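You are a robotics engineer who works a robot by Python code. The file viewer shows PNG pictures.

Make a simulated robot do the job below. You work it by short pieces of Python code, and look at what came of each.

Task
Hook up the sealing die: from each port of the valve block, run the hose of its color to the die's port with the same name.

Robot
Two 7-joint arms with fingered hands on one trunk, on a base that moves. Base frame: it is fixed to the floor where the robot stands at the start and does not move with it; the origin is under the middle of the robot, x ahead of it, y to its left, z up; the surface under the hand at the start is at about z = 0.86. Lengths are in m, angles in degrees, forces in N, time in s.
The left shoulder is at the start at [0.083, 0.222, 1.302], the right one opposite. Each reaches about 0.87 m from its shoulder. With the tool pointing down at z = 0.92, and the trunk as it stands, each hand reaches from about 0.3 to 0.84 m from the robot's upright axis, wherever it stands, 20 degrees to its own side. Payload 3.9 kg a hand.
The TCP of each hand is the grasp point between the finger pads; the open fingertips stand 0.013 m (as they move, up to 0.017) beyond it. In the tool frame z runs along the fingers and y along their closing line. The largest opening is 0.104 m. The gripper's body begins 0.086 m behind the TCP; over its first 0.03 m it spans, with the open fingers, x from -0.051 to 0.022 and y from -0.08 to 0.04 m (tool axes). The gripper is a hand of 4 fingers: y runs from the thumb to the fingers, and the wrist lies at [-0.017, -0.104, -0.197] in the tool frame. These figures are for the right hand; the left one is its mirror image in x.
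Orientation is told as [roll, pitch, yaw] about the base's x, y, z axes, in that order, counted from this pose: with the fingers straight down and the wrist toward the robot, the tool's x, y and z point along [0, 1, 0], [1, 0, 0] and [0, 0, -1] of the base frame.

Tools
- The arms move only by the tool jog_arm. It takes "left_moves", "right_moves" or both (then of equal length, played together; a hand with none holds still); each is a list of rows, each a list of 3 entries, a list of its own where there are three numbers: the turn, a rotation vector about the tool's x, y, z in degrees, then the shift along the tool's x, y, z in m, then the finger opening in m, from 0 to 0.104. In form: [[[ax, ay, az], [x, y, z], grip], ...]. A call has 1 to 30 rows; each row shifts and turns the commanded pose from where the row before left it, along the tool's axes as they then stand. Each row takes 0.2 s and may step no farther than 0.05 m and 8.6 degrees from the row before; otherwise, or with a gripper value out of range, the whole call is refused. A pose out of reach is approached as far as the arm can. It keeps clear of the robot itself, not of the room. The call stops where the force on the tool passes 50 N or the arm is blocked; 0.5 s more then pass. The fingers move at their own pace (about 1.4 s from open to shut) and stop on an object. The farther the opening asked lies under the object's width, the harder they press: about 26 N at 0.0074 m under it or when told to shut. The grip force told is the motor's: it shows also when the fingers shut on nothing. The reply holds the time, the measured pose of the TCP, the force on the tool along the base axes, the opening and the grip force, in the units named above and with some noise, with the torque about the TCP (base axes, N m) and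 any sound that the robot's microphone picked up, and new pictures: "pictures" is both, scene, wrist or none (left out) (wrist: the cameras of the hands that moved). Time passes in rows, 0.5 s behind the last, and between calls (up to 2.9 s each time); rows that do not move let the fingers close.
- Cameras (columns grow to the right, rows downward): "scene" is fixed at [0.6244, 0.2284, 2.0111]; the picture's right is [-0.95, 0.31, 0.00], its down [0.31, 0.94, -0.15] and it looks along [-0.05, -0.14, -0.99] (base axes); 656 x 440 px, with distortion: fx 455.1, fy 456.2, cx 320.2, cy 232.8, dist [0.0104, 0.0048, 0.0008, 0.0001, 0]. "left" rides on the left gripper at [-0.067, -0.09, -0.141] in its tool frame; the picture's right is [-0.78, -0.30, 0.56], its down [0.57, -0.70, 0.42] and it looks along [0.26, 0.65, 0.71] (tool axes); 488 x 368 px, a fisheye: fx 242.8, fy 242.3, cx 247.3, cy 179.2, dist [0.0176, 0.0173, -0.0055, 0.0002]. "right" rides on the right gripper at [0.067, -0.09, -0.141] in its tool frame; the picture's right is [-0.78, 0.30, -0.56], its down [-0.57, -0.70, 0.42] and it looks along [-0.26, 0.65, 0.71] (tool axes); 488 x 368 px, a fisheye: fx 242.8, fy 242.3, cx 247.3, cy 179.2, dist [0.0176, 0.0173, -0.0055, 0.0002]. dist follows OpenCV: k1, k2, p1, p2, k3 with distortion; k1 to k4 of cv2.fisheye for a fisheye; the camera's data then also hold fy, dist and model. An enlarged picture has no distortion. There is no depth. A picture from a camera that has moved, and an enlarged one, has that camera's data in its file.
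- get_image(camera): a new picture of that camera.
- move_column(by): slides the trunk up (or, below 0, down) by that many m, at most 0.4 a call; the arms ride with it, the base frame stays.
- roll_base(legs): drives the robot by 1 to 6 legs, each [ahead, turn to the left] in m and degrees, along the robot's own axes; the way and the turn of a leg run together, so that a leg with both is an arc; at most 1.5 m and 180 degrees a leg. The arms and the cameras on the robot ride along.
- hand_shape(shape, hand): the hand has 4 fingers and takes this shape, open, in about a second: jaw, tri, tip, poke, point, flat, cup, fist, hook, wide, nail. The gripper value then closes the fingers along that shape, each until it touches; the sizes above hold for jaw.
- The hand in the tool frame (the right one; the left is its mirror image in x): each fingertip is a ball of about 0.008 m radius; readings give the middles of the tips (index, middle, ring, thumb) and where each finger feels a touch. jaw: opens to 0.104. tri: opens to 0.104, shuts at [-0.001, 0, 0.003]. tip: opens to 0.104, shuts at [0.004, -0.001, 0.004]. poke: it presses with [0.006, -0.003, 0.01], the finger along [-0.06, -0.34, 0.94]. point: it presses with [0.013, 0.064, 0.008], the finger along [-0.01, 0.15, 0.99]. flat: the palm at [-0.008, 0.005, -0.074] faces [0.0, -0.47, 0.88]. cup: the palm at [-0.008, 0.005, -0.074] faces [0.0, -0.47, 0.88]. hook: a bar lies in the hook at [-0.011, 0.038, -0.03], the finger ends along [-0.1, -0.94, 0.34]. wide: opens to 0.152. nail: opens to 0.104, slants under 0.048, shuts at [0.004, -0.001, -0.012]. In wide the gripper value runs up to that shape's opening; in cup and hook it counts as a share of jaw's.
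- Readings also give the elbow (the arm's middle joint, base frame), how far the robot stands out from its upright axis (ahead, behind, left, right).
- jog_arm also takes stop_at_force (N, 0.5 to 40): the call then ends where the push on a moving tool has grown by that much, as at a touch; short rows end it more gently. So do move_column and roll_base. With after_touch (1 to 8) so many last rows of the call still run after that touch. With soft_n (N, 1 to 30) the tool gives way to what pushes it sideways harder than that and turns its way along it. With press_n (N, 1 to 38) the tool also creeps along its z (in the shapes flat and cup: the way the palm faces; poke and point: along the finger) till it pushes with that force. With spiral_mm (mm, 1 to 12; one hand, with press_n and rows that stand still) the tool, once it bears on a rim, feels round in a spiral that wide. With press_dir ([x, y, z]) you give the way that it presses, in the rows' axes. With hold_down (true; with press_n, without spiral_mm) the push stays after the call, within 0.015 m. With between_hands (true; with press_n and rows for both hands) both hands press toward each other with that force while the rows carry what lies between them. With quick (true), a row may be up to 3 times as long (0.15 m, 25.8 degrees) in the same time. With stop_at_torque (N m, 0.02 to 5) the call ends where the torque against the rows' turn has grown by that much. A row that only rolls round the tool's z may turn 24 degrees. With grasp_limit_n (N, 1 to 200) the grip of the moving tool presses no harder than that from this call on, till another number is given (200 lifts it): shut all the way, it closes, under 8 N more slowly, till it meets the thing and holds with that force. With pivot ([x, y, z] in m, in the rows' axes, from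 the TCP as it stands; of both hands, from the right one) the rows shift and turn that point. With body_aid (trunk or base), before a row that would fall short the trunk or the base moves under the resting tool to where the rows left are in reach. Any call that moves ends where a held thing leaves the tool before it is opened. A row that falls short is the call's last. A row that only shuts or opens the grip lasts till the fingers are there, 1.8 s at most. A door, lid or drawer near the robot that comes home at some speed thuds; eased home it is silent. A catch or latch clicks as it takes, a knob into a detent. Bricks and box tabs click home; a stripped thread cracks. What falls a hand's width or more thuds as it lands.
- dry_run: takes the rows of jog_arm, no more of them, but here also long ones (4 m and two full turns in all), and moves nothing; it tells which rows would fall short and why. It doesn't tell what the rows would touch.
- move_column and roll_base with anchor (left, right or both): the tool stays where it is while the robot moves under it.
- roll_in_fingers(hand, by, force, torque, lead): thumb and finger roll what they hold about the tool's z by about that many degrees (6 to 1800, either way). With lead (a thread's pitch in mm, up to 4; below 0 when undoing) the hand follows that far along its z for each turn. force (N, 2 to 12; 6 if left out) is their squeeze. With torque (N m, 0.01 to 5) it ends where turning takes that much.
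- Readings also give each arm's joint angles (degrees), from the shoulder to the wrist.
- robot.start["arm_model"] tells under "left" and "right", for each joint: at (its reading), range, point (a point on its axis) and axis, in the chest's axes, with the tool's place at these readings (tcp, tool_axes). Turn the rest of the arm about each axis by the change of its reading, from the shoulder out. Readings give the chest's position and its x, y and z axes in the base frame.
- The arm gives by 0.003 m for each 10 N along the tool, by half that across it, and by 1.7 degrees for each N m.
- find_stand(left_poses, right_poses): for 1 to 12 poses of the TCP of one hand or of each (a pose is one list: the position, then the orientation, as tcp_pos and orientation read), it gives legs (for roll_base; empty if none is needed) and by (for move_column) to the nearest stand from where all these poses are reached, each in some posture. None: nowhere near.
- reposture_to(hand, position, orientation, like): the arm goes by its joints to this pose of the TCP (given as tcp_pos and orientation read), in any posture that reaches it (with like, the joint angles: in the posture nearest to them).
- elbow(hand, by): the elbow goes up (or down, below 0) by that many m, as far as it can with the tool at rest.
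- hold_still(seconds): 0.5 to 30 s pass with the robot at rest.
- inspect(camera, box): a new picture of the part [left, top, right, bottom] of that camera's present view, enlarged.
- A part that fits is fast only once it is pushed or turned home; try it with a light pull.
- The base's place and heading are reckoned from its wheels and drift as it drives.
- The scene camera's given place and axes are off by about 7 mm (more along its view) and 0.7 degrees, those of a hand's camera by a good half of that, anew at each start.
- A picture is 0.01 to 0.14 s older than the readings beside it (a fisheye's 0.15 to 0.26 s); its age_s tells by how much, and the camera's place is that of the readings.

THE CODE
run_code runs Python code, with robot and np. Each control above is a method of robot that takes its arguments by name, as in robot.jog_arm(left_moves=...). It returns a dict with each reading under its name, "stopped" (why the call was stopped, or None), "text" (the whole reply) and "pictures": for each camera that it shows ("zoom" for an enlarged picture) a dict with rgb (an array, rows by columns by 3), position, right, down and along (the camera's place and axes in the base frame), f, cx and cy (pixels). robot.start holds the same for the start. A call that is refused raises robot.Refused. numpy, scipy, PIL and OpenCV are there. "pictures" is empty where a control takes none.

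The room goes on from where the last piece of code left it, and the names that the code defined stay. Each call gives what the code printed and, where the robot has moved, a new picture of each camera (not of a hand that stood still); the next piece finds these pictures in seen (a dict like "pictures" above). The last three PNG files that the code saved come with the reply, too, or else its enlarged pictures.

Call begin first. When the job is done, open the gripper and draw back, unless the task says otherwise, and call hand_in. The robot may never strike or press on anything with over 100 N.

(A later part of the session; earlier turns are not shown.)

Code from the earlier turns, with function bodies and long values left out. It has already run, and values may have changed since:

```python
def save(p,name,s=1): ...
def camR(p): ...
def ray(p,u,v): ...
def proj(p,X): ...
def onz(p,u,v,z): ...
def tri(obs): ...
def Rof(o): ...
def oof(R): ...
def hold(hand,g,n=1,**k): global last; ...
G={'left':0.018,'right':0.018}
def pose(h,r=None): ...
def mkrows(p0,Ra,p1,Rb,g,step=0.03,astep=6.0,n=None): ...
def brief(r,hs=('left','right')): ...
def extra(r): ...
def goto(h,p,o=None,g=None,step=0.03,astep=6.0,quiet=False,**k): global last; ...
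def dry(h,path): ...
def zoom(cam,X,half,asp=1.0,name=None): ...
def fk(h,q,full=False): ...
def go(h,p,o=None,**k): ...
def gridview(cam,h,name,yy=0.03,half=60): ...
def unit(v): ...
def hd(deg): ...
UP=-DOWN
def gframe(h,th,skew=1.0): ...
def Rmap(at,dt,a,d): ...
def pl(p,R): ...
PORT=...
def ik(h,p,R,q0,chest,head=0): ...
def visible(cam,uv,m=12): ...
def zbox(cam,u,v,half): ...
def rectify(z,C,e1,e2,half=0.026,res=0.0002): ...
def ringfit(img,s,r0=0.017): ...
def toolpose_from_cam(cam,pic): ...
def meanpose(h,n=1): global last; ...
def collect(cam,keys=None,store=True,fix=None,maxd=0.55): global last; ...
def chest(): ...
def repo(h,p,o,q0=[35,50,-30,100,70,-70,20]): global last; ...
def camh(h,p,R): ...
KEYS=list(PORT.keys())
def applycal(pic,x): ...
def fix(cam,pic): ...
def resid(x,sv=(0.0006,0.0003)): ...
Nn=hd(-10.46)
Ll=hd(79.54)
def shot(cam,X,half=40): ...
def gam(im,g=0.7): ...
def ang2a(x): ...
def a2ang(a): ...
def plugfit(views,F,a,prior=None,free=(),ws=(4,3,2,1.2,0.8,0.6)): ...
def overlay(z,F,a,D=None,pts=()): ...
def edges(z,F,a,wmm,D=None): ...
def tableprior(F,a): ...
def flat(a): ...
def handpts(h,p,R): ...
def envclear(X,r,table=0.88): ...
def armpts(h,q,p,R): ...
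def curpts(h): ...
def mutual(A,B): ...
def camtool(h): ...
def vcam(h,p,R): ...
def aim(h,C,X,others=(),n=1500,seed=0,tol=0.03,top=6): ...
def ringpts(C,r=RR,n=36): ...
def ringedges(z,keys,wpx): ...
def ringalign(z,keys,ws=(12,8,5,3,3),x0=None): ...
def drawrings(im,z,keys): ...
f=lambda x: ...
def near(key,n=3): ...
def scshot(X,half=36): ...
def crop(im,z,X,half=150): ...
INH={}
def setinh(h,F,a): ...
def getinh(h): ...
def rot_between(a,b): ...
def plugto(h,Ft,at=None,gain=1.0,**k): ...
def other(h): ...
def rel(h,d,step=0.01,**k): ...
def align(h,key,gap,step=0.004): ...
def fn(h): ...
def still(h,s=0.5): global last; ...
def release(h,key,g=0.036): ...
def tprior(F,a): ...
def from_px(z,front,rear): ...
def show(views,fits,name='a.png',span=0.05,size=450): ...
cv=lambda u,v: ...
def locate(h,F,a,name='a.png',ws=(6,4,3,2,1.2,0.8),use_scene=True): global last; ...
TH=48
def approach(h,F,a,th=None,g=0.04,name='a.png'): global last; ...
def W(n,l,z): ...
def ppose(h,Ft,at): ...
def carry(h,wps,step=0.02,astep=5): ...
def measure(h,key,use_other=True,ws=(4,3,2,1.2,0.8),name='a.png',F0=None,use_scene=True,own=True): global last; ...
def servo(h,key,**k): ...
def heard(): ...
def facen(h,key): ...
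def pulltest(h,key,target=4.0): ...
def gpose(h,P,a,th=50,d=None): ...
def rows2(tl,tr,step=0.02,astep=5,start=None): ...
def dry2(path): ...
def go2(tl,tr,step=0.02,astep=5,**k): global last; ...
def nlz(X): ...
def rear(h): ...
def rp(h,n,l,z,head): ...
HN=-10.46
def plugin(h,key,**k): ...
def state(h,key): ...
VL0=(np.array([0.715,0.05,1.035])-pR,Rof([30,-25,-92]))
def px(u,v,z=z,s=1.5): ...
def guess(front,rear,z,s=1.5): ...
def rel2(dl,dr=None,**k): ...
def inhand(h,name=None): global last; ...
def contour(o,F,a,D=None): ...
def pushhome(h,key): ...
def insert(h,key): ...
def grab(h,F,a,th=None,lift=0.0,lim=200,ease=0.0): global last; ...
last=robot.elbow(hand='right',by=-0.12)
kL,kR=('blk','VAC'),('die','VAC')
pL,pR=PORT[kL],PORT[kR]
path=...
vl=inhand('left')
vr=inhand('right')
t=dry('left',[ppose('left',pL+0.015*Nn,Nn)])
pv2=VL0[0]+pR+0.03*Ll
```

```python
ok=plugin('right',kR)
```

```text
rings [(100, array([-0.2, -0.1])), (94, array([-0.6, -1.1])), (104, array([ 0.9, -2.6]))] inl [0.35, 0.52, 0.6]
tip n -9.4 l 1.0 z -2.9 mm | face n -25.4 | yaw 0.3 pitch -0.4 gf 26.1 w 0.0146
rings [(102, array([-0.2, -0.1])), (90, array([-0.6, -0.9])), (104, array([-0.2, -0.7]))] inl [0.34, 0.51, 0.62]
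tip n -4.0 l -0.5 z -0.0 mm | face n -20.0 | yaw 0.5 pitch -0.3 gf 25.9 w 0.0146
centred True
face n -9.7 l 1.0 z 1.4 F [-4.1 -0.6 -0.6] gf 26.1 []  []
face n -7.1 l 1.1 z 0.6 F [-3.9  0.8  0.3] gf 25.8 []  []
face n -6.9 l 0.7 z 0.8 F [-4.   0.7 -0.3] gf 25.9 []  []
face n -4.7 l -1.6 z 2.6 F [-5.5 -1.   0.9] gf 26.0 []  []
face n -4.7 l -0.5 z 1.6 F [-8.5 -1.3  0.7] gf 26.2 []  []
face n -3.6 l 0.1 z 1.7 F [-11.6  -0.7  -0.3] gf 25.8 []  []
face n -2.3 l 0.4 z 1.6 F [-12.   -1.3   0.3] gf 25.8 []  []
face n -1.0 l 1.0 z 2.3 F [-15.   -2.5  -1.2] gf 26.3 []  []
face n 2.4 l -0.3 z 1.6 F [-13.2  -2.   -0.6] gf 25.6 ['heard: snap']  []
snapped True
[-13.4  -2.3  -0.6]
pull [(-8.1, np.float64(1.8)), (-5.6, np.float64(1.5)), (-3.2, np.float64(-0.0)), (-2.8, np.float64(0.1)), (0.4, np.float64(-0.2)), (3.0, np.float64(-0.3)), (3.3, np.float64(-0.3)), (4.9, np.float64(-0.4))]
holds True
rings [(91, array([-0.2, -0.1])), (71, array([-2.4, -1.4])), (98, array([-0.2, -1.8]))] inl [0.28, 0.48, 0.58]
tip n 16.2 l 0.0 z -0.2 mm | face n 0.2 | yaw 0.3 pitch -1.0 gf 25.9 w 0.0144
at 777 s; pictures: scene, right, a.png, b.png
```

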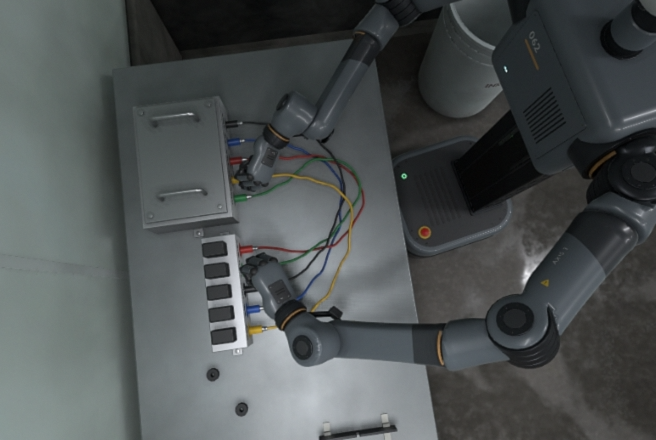

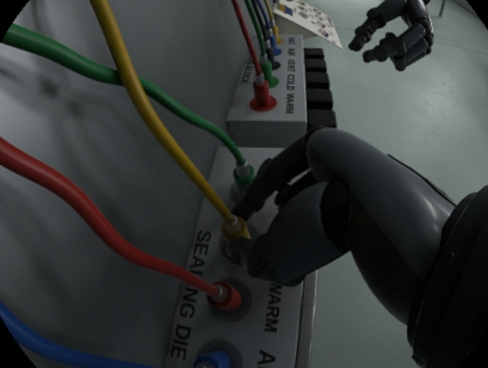

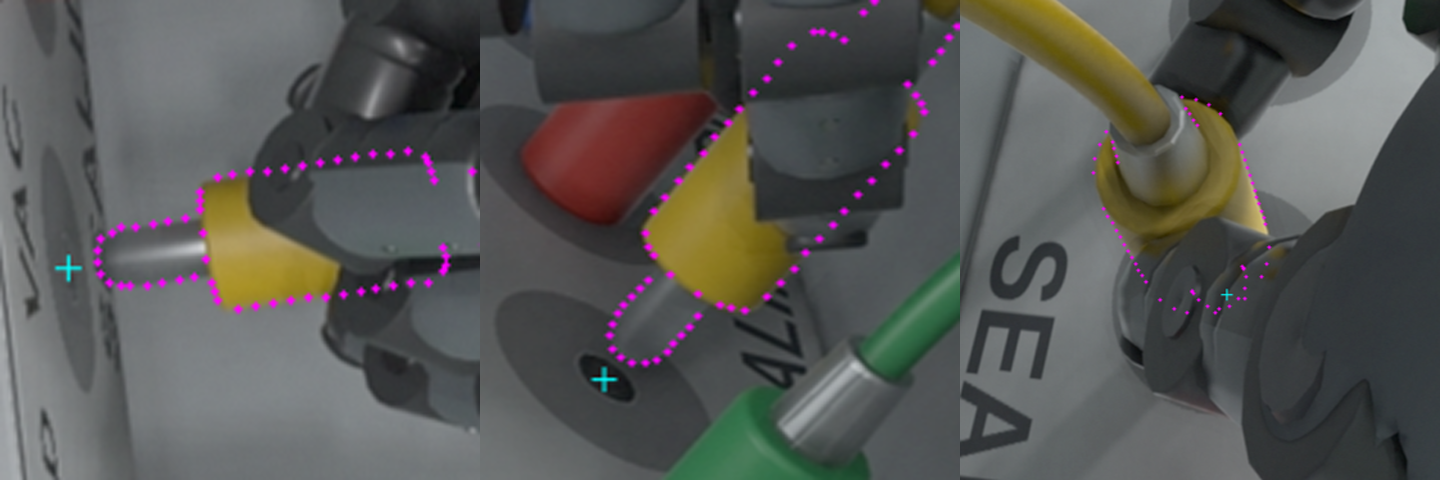

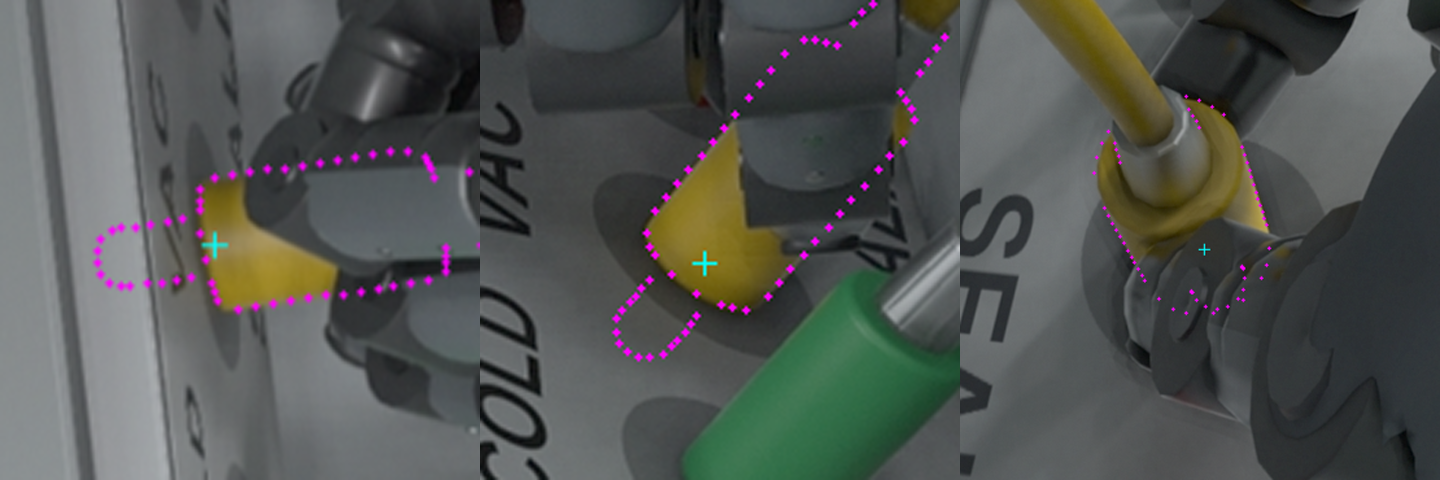

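```python
release('right',kR,g=0.028)
go('right',[0.55,-0.28,1.08],[-10,-10,10])
go('left',[0.63,0.28,1.12],[20,-10,-50])
repo('left',[0.58,0.3,1.12],[10,-10,-10],q0=[22,70,-11,110,50,-60,15])
last=robot.jog_arm(left_moves=[[[0,0,0],[0,0,0],0.104]]*2,right_moves=[[[0,0,0],[0,0,0],0.104]]*2);G['left']=G['right']=0.104
last=robot.hold_still(seconds=8);print(heard());brief(last)
vb=shot('left',PORT['blk','VENT']-0.01*Nn,62);vd=shot('right',PORT['die','WARM']-0.01*Nn,66)
save(np.hstack([gam(vb['rgb']),gam(vd['rgb'])]),'a.png',1.6)
sb=scshot(PORT['blk','VENT']-0.02*Nn,52);sd=scshot(PORT['die','WARM']-0.02*Nn,52)
save(np.hstack([gam(sb['rgb']),gam(sd['rgb'])]),'b.png',1.3)
for k_ in KEYS:
    zz,_,_=ringalign(scshot(PORT[k_]-0.02*Nn),near(k_),ws=(4,3,3))
    F,a,_,inl=plugfit([zz],PORT[k_],Nn,prior=lambda F,a,k_=k_:np.r_[(F[2]-PORT[k_][2])/0.0003,a[2]/0.02],ws=(3,2,1))
    print(k_,'face gap mm %.1f'%((PORT[k_]-F)@Nn*1e3),'yaw %.1f'%np.degrees(np.arcsin(a@Ll)),inl)
now=robot.get_image(camera='scene')['pictures']['scene']
save(np.hstack([robot.start['pictures']['scene']['rgb'],now['rgb']]),'c.png',1.3)
```

```text
before release [-4.5 -2.6  0.4]
open 0.0292 [-1.  -0.9  0.2] []
None []
right [ 0.5489 -0.2778  1.0813] [-9.6, -10.3, 10.1] F [-0.4, -1.1, 0.2] w 0.0294 gf 0.1 q [10.1, 38.0, -6.5, 131.1, 22.5, -85.3, 18.1]
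["right joints allow a turn about the tool's z of: [100.0, -220.0]"]
left [0.6291 0.2783 1.1209] [20.3, -9.9, -49.9] F [-0.2, -0.8, 0.1] w 0.0167 gf 0.0 q [124.6, 86.0, -147.8, 103.0, -11.3, 11.3, 93.3]
["left joints allow a turn about the tool's z of: [320.0, 0.0]"]
ik [ 22.  81. -21. 128.  46. -63.  43.] 0.001 16 elbow [0.1544 0.4998 1.2378]
left [0.5809 0.3003 1.1198] [10.0, -10.0, -10.2] F [-0.7, 0.1, 0.1] w 0.0167 gf 0.1 q [22.4, 81.7, -21.7, 127.7, 46.7, -63.0, 42.5]
[]
left [0.5806 0.3003 1.1199] [10.0, -10.0, -10.2] F [-1.1, 0.2, 0.3] w 0.0984 gf 0.1 q [22.5, 81.7, -21.7, 127.7, 46.6, -63.0, 42.5]
right [ 0.5489 -0.2781  1.0812] [-9.6, -10.2, 10.2] F [0.1, -0.6, -0.2] w 0.091 gf 0.0 q [10.4, 37.8, -6.3, 131.1, 22.4, -85.9, 17.7]
('die', 'COLD') face gap mm -0.5 yaw 1.3 [0.71]
('die', 'VAC') face gap mm -0.6 yaw 0.0 [0.65]
('die', 'WARM') face gap mm -0.6 yaw 1.2 [0.68]
('die', 'AIR') face gap mm -0.4 yaw 2.7 [0.55]
('die', 'VENT') face gap mm -0.6 yaw 2.4 [0.4]
('blk', 'VAC') face gap mm -1.2 yaw -0.3 [0.72]
('blk', 'AIR') face gap mm -1.4 yaw -0.2 [0.66]
('blk', 'VENT') face gap mm -1.4 yaw 0.6 [0.58]
('blk', 'COLD') face gap mm -1.4 yaw -0.2 [0.62]
('blk', 'WARM') face gap mm -1.4 yaw -0.2 [0.72]
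at 833 s; pictures: scene, right, left, a.png, b.png, c.png
```

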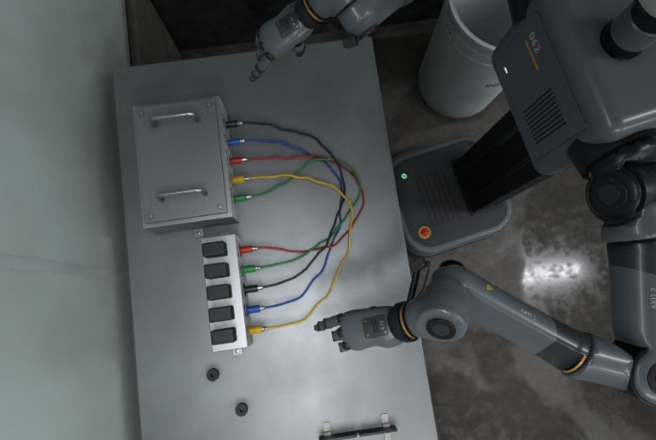

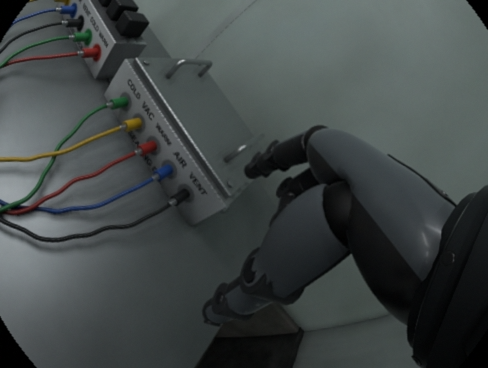

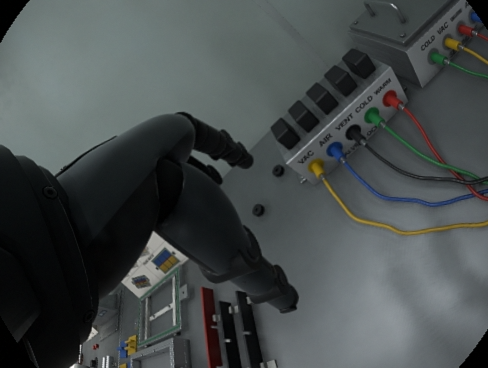

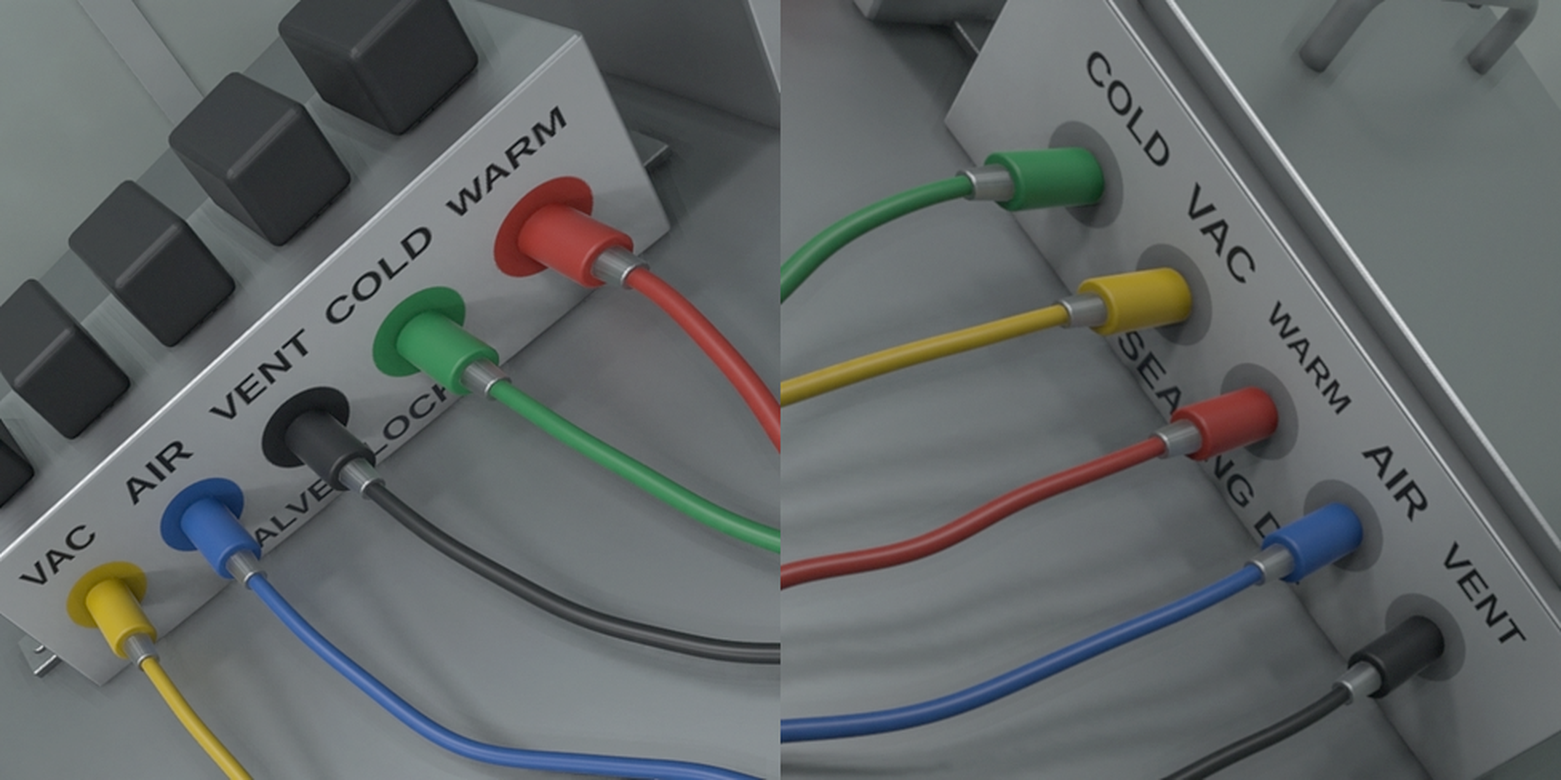

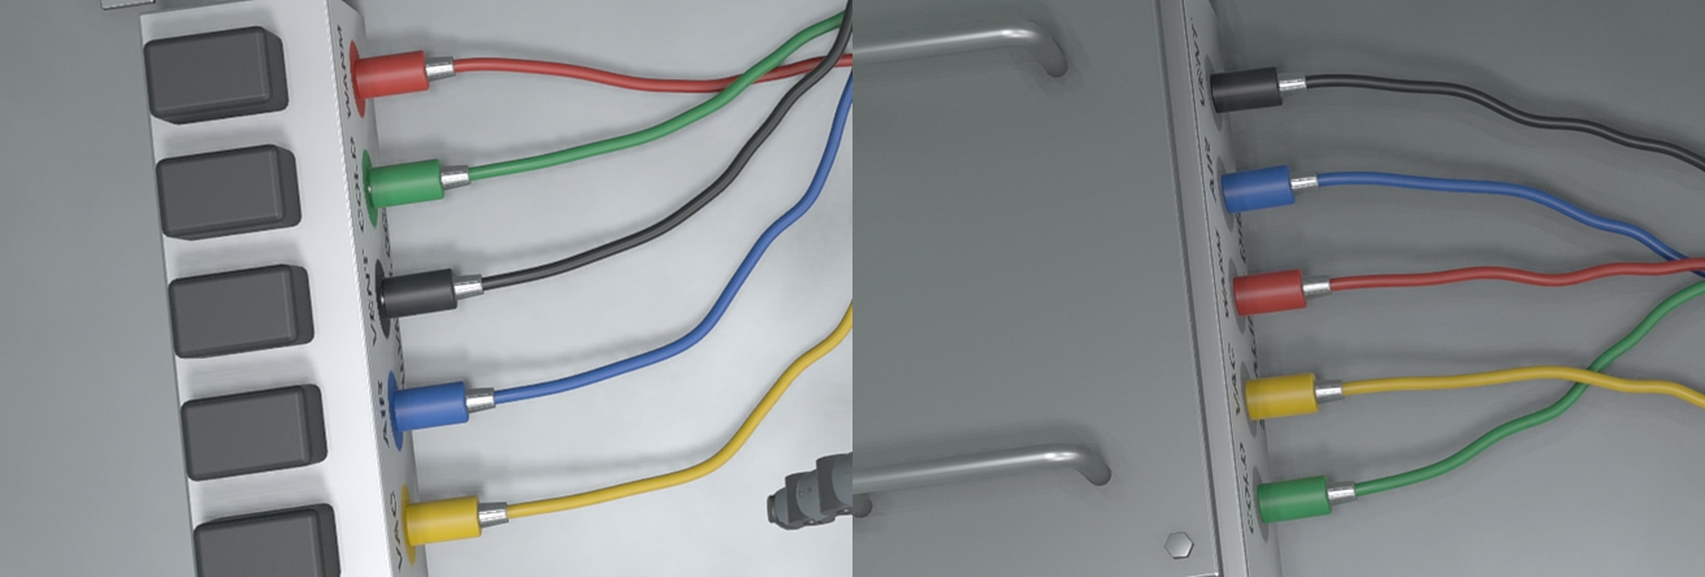

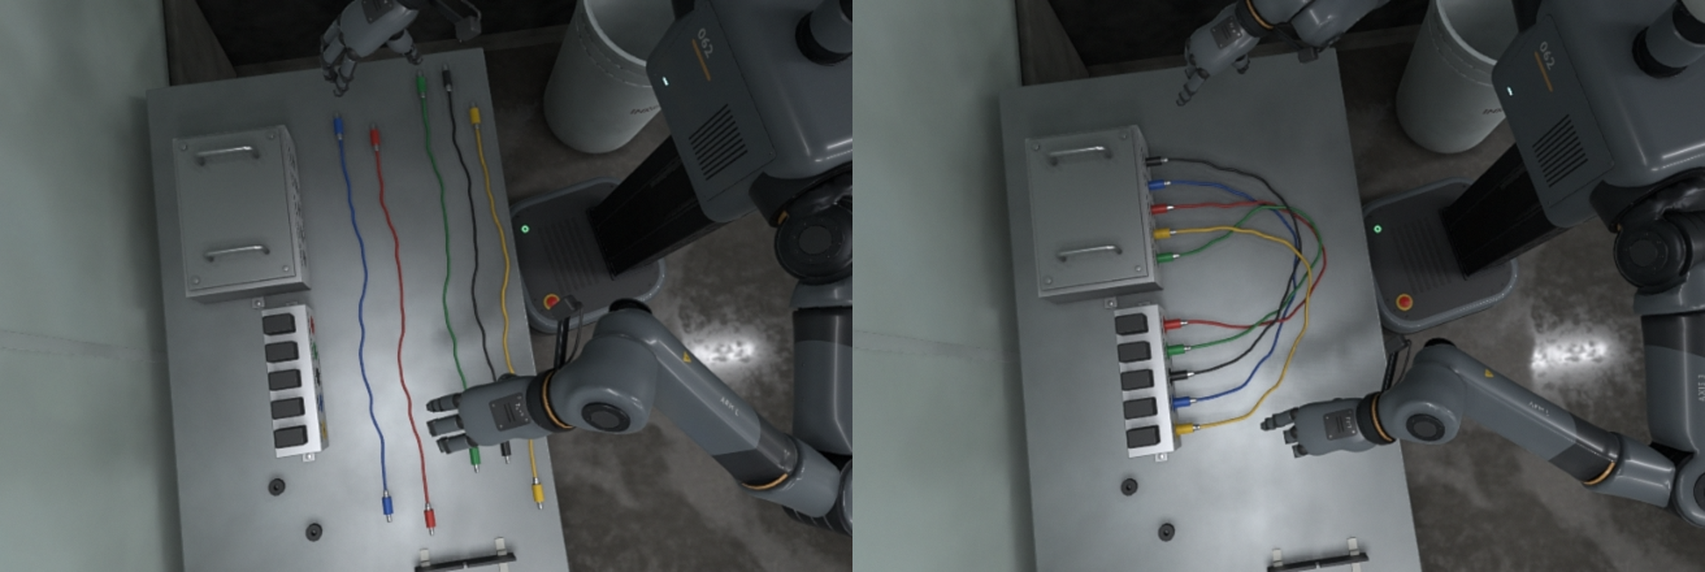

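Request:
hand_in()

```text
Handed in.
```

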